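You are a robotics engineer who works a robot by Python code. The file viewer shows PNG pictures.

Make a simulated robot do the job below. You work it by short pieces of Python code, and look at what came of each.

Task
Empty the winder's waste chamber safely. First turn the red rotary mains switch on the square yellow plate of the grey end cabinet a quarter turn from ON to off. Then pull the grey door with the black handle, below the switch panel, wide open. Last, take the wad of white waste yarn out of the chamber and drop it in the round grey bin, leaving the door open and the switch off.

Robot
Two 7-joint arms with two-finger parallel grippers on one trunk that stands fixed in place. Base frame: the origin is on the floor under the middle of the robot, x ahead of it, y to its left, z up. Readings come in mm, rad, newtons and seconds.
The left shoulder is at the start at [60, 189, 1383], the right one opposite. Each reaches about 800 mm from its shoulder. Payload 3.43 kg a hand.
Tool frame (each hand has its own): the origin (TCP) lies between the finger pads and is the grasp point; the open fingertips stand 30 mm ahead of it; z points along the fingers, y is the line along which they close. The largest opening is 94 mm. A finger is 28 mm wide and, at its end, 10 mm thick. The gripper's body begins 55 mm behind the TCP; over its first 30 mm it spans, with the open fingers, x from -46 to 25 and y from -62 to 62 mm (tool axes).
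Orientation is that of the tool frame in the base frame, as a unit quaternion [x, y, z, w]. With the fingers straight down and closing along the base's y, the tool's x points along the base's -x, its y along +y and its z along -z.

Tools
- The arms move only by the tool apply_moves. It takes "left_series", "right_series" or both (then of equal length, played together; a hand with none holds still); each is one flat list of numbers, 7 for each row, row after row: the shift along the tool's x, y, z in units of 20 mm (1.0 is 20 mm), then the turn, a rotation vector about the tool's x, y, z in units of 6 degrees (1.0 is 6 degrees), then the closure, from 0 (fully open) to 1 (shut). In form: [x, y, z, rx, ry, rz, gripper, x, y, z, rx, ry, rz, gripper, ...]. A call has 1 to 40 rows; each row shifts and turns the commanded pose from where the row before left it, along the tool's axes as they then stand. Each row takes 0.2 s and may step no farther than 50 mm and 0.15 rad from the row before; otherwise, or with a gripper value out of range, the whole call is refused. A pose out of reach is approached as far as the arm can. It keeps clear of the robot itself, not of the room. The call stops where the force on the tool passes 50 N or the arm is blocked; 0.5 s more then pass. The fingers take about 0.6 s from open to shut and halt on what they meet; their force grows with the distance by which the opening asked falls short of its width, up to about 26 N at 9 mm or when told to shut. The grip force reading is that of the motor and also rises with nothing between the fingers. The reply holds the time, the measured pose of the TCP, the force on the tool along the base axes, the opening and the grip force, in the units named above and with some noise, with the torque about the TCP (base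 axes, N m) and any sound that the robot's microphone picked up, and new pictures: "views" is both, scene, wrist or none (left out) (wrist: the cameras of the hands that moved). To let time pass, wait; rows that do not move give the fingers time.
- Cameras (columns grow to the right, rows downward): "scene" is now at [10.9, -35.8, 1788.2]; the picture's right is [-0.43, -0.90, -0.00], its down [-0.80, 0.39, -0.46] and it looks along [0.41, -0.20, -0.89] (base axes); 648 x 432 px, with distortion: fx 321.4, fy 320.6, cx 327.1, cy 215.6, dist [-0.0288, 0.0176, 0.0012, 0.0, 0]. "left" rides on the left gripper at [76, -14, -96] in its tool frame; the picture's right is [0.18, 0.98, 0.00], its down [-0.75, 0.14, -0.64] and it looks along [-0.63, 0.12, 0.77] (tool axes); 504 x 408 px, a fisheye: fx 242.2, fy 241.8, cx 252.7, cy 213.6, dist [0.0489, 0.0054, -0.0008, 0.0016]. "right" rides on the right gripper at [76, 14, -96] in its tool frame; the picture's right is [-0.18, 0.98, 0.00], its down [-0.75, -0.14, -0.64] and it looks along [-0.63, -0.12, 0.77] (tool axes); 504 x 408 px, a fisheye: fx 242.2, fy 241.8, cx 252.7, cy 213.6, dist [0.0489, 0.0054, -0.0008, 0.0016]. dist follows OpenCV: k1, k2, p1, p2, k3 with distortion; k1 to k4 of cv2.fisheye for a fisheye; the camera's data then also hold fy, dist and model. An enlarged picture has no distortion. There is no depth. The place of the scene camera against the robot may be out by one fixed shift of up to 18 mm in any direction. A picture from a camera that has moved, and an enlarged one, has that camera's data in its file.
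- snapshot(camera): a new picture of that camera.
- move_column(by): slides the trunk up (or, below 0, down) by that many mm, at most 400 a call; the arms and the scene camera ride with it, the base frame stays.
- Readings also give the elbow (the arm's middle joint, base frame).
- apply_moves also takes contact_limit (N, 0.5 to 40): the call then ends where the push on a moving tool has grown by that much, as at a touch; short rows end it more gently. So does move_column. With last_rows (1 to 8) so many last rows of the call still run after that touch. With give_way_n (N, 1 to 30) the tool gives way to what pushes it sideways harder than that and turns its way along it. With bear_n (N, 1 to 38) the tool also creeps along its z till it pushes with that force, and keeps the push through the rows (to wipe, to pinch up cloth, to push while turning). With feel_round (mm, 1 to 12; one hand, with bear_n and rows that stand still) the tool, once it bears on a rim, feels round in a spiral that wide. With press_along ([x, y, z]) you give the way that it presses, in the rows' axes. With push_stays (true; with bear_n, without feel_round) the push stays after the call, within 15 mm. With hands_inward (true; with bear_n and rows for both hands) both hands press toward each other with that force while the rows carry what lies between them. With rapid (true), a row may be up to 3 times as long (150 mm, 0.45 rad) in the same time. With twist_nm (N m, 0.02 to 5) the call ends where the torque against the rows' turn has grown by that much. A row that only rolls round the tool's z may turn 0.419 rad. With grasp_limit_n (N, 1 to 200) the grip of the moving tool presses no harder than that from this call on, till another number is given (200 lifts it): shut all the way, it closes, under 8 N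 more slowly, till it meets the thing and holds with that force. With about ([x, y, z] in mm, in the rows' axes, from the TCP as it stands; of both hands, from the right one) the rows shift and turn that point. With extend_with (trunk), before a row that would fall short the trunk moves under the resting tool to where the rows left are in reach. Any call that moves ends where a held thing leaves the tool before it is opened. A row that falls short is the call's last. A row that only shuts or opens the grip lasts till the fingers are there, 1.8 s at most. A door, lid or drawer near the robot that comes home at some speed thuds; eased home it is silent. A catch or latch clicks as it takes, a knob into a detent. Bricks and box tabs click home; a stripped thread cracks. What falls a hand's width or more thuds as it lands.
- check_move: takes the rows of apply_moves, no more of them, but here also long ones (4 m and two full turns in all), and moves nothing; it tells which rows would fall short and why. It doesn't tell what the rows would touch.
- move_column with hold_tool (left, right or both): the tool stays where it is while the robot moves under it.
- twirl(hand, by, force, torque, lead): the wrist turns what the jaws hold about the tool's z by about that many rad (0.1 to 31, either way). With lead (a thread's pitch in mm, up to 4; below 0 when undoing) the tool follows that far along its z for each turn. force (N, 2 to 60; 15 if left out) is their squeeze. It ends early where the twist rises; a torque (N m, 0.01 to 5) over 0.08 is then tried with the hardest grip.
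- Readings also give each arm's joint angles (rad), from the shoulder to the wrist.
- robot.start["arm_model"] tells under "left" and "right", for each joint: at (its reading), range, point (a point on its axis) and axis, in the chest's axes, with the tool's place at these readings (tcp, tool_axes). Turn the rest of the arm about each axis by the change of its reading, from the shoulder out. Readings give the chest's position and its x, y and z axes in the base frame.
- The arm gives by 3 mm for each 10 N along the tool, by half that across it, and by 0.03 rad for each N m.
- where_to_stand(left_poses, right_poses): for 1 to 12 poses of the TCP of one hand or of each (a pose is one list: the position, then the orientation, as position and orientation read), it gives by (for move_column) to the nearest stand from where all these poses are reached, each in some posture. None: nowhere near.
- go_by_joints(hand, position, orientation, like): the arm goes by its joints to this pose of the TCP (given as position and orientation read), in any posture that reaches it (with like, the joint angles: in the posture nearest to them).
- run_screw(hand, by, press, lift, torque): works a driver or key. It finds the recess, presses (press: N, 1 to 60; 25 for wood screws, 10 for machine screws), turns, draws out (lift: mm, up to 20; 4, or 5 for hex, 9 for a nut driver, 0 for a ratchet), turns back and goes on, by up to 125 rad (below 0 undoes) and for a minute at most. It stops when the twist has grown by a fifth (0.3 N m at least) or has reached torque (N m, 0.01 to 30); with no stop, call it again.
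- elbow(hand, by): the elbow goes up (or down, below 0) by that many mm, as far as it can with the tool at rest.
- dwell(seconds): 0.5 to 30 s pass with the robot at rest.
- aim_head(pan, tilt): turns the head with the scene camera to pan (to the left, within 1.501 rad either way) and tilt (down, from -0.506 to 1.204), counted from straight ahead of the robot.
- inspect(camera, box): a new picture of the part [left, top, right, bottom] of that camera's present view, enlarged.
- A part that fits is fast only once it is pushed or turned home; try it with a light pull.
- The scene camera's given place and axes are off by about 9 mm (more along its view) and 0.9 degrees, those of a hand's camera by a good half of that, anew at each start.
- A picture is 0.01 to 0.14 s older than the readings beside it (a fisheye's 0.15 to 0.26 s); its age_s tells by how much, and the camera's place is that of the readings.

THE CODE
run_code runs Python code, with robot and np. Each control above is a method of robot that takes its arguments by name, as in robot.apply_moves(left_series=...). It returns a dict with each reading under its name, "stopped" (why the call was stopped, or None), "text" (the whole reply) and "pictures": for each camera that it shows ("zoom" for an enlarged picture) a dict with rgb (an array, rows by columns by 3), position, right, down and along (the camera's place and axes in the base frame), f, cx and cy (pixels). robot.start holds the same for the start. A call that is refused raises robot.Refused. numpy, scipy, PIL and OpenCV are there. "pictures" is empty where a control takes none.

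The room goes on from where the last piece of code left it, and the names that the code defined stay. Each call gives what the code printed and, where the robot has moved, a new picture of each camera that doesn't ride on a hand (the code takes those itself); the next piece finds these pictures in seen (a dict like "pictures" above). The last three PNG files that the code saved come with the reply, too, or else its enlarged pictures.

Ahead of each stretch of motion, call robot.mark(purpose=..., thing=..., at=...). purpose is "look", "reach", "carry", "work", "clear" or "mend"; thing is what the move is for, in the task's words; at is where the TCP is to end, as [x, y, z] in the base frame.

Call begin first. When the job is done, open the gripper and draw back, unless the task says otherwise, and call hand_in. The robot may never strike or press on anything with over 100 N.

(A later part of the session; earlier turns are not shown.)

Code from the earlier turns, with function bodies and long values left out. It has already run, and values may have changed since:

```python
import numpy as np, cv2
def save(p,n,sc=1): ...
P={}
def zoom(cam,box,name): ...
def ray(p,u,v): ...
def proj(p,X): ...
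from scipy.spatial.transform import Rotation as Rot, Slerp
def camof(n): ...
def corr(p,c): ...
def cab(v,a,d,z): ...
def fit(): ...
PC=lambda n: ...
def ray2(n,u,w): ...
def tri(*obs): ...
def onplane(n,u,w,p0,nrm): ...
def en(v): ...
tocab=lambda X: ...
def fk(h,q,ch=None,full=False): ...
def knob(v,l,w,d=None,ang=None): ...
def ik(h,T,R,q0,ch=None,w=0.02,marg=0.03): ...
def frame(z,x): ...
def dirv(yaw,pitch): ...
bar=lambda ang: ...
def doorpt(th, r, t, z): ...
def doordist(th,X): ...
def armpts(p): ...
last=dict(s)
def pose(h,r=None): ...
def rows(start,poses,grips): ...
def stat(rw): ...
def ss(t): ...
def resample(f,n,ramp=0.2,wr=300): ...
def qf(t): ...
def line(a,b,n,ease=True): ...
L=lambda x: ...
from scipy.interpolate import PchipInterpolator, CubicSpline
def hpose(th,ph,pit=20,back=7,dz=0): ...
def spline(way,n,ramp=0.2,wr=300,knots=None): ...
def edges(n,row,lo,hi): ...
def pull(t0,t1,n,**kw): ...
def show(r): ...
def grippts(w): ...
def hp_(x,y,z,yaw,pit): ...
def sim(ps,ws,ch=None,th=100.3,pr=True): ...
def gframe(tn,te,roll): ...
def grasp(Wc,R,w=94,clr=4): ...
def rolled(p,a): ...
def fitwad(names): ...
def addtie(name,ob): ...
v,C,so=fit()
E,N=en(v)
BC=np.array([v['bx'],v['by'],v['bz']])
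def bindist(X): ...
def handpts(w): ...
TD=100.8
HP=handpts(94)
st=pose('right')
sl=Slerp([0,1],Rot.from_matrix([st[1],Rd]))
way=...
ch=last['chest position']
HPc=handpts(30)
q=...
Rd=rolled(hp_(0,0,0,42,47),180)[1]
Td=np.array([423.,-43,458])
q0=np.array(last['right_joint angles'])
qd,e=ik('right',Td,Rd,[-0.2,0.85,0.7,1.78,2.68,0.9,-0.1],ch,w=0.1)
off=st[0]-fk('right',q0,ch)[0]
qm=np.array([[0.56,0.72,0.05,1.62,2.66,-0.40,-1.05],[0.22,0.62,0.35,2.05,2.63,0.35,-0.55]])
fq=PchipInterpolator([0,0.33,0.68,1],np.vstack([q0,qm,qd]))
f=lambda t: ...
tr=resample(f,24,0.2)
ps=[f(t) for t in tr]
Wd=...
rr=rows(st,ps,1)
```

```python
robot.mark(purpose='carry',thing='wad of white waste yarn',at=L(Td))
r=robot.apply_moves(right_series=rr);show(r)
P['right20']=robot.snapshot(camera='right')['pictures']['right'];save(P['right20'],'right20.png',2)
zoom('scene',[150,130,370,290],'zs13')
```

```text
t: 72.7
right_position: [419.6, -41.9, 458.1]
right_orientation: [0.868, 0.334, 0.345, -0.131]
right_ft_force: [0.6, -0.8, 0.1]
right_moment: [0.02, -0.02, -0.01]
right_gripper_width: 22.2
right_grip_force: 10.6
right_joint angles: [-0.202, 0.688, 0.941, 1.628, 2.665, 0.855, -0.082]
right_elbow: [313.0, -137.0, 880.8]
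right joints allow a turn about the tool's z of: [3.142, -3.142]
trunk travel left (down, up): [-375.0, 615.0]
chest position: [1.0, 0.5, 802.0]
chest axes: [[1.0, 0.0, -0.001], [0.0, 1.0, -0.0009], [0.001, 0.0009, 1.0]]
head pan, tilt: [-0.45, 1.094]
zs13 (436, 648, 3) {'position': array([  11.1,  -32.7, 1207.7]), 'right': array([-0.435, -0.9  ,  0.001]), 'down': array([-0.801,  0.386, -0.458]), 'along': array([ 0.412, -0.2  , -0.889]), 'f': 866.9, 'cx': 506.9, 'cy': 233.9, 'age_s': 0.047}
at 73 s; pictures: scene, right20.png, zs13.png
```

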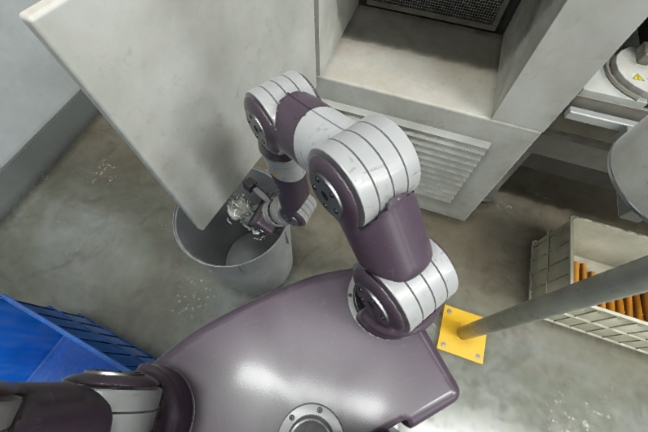

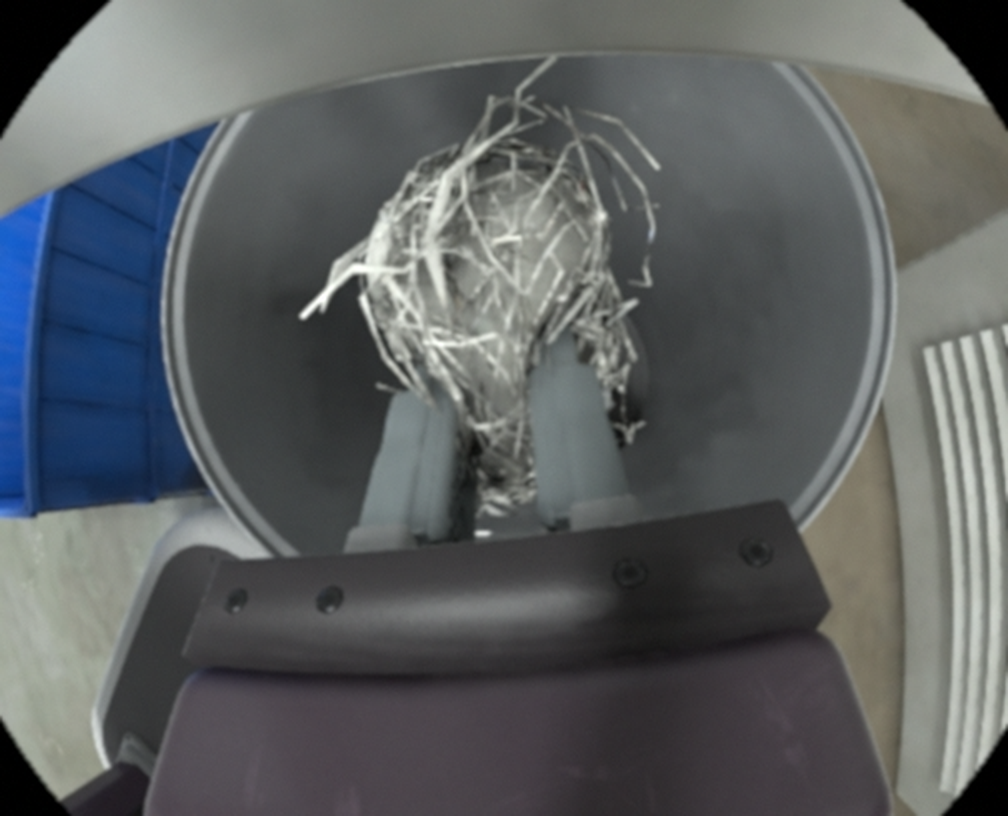

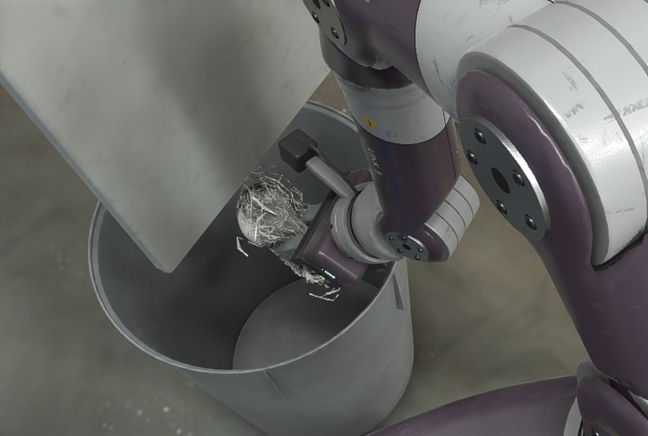

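```python
robot.mark(purpose='clear',thing='wad of white waste yarn',at=[400.,-260.,610.])
r=robot.apply_moves(right_series=[0,0,0,0,0,0,0]*3,grasp_limit_n=200);show(r)
P['right21']=robot.snapshot(camera='right')['pictures']['right'];save(P['right21'],'right21.png',2)
zoom('scene',[150,130,370,290],'zs14')
```

```text
t: 73.9
right_position: [420.0, -43.2, 458.3]
right_orientation: [0.868, 0.335, 0.343, -0.131]
right_ft_force: [-0.4, 0.2, -1.3]
right_mean force: [0.14, 0.03, 0.02]
right_moment: [0.0, 0.0, 0.02]
right_gripper_width: 93.6
right_grip_force: 0.2
right_joint angles: [-0.202, 0.689, 0.939, 1.625, 2.665, 0.85, -0.082]
right_elbow: [313.0, -137.0, 880.8]
right joints allow a turn about the tool's z of: [3.142, -3.142]
trunk travel left (down, up): [-375.0, 615.0]
chest position: [1.0, 0.5, 802.0]
chest axes: [[1.0, 0.0, -0.001], [0.0, 1.0, -0.0009], [0.001, 0.0009, 1.0]]
head pan, tilt: [-0.45, 1.094]
zs14 (436, 648, 3) {'position': array([  11.1,  -32.7, 1207.7]), 'right': array([-0.435, -0.9  ,  0.001]), 'down': array([-0.801,  0.386, -0.458]), 'along': array([ 0.412, -0.2  , -0.889]), 'f': 866.9, 'cx': 506.9, 'cy': 233.9, 'age_s': 0.027}
at 75 s; pictures: scene, right21.png, zs14.png
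```

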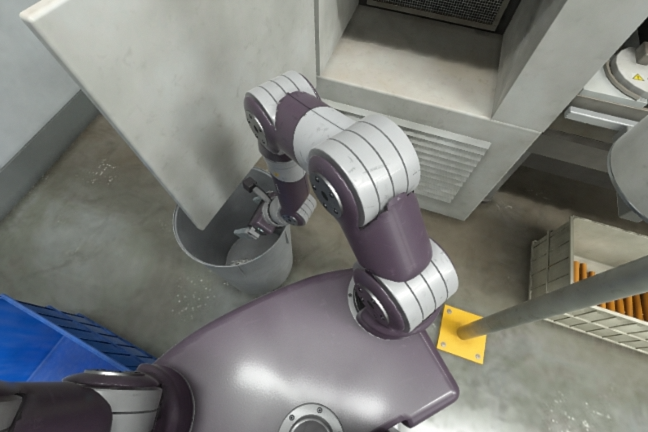

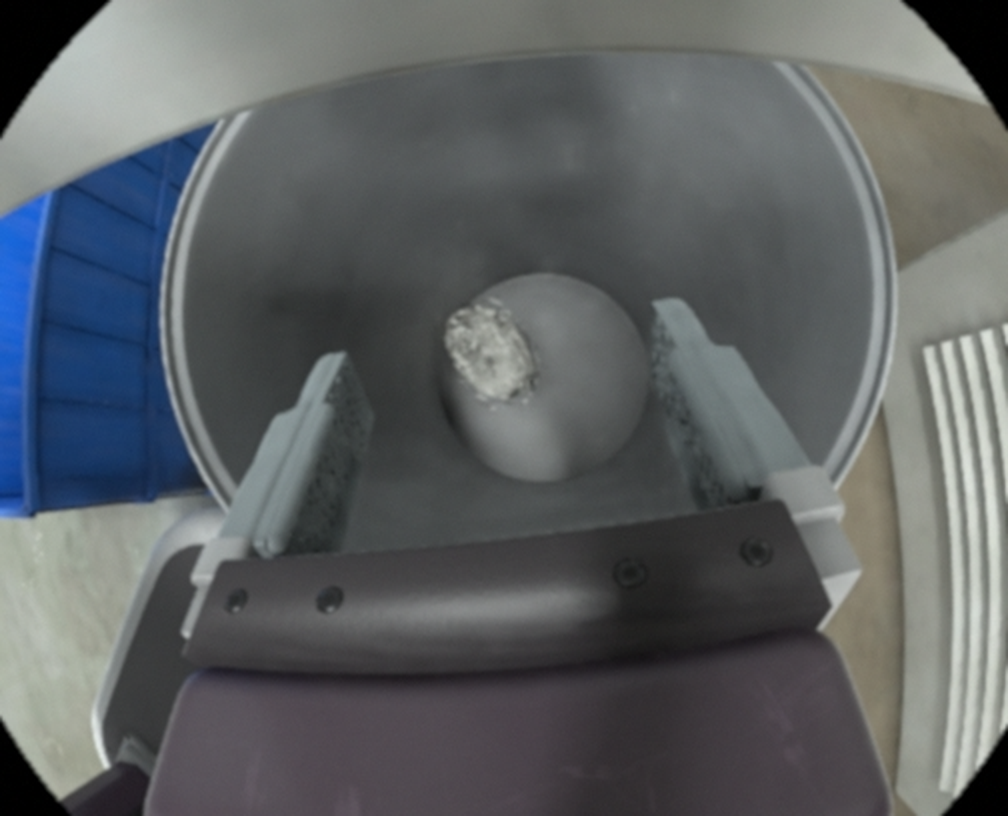

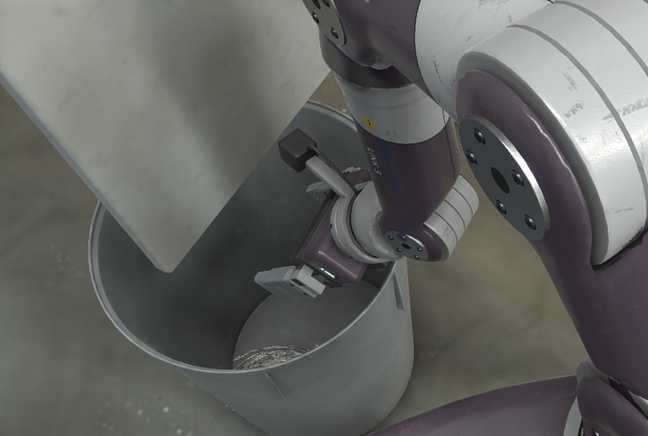

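```python
st=pose('right');q0=np.array(last['right_joint angles']);ch=last['chest position'];off=st[0]-fk('right',q0,ch)[0]
q1=np.array([0.5,0.45,0.55,2.1,2.64,0.42,-0.5])
ps=[]
for t in ss(np.arange(1,13)/12):
    T,R=fk('right',q0+(q1-q0)*t,ch);ps.append((T+off,R))
dd=[(doordist(TD,T+HP@R.T).min(),bindist(T+HP@R.T).min(),((T+HP@R.T)@N+v['D']).min()) for T,R in ps];print(np.round(dd).T,ps[-1][0])
rr=rows(st,ps,0);ck=robot.check_move(right_series=rr)['text'];print(stat(rr),ck)
if 'every row' in ck and np.min(dd)>20 and stat(rr)[1]<49:
    robot.mark(purpose='clear',thing='round grey bin',at=L(ps[-1][0]))
    r=robot.apply_moves(right_series=rr);show(r)
    for c in ('right','left'):
        P[c+'22']=robot.snapshot(camera=c)['pictures'][c];print(c,proj(PC(c+'22'),knob(v,0,0)))
    save(P['right22'],'right22.png',2)
```

```text
[[ 24.  27.  33.  43.  57.  74.  93. 114. 135. 152. 163. 168.]
 [ 53.  48.  36.  39.  44.  48.  69.  96. 121. 142. 157. 162.]
 [384. 369. 348. 323. 297. 273. 253. 237. 227. 221. 219. 218.]] [ 384.044 -320.873  548.885]
(12, np.float64(38.2), np.float64(0.067)) every row is in reach
t: 78.4
right_position: [386.6, -320.2, 547.4]
right_orientation: [0.942, 0.246, 0.218, 0.064]
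right_ft_force: [0.1, -0.3, 0.0]
right_moment: [0.01, 0.0, 0.02]
right_gripper_width: 93.6
right_grip_force: 0.1
right_joint angles: [0.503, 0.232, 0.89, 1.873, 2.482, 0.335, -0.337]
right_elbow: [227.6, -281.8, 993.9]
right joints allow a turn about the tool's z of: [3.491, -3.84]
trunk travel left (down, up): [-375.0, 615.0]
chest position: [1.4, 0.8, 803.0]
chest axes: [[1.0, 0.0, -0.0007], [0.0, 1.0, -0.0002], [0.0007, 0.0002, 1.0]]
head pan, tilt: [-0.45, 1.094]
right [[4434.164 -971.32 ]]
left [[-1122.514  -135.438]]
at 78 s; pictures: scene, right22.png
```

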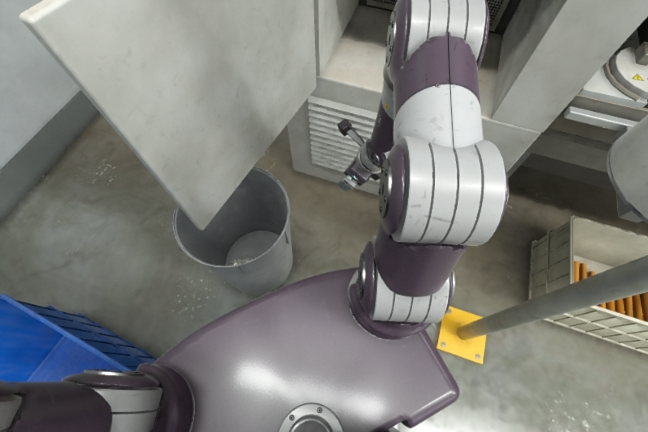

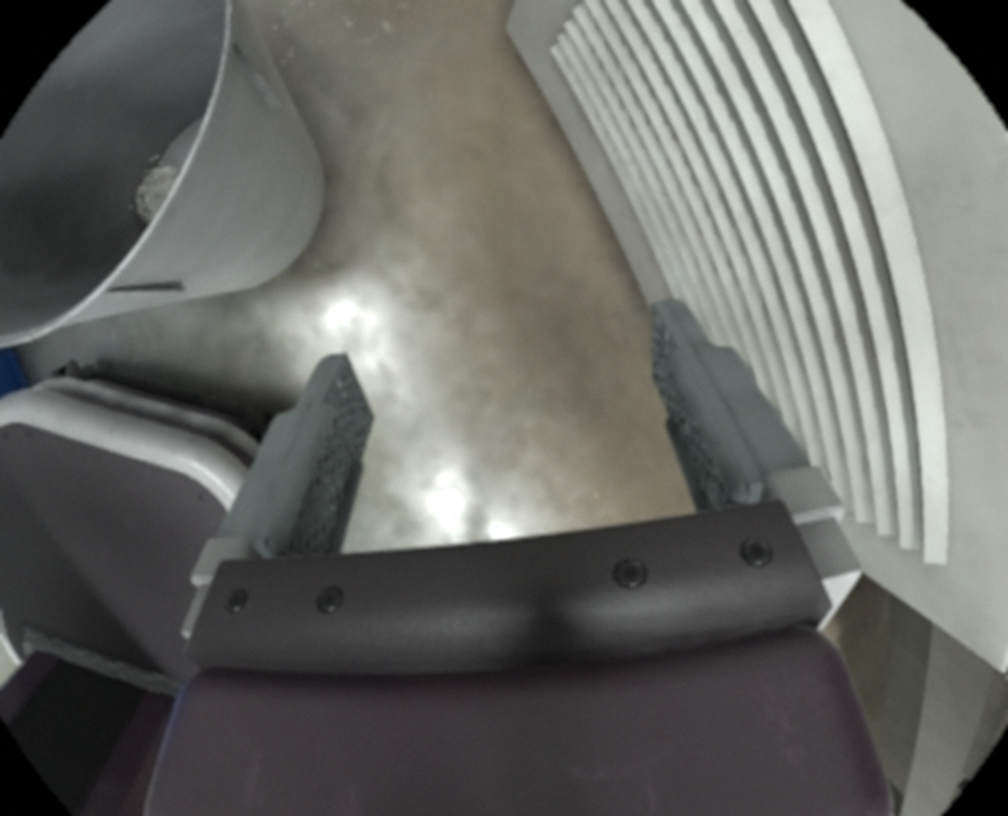

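Request:
hand_in()

```text
Handed in.
```

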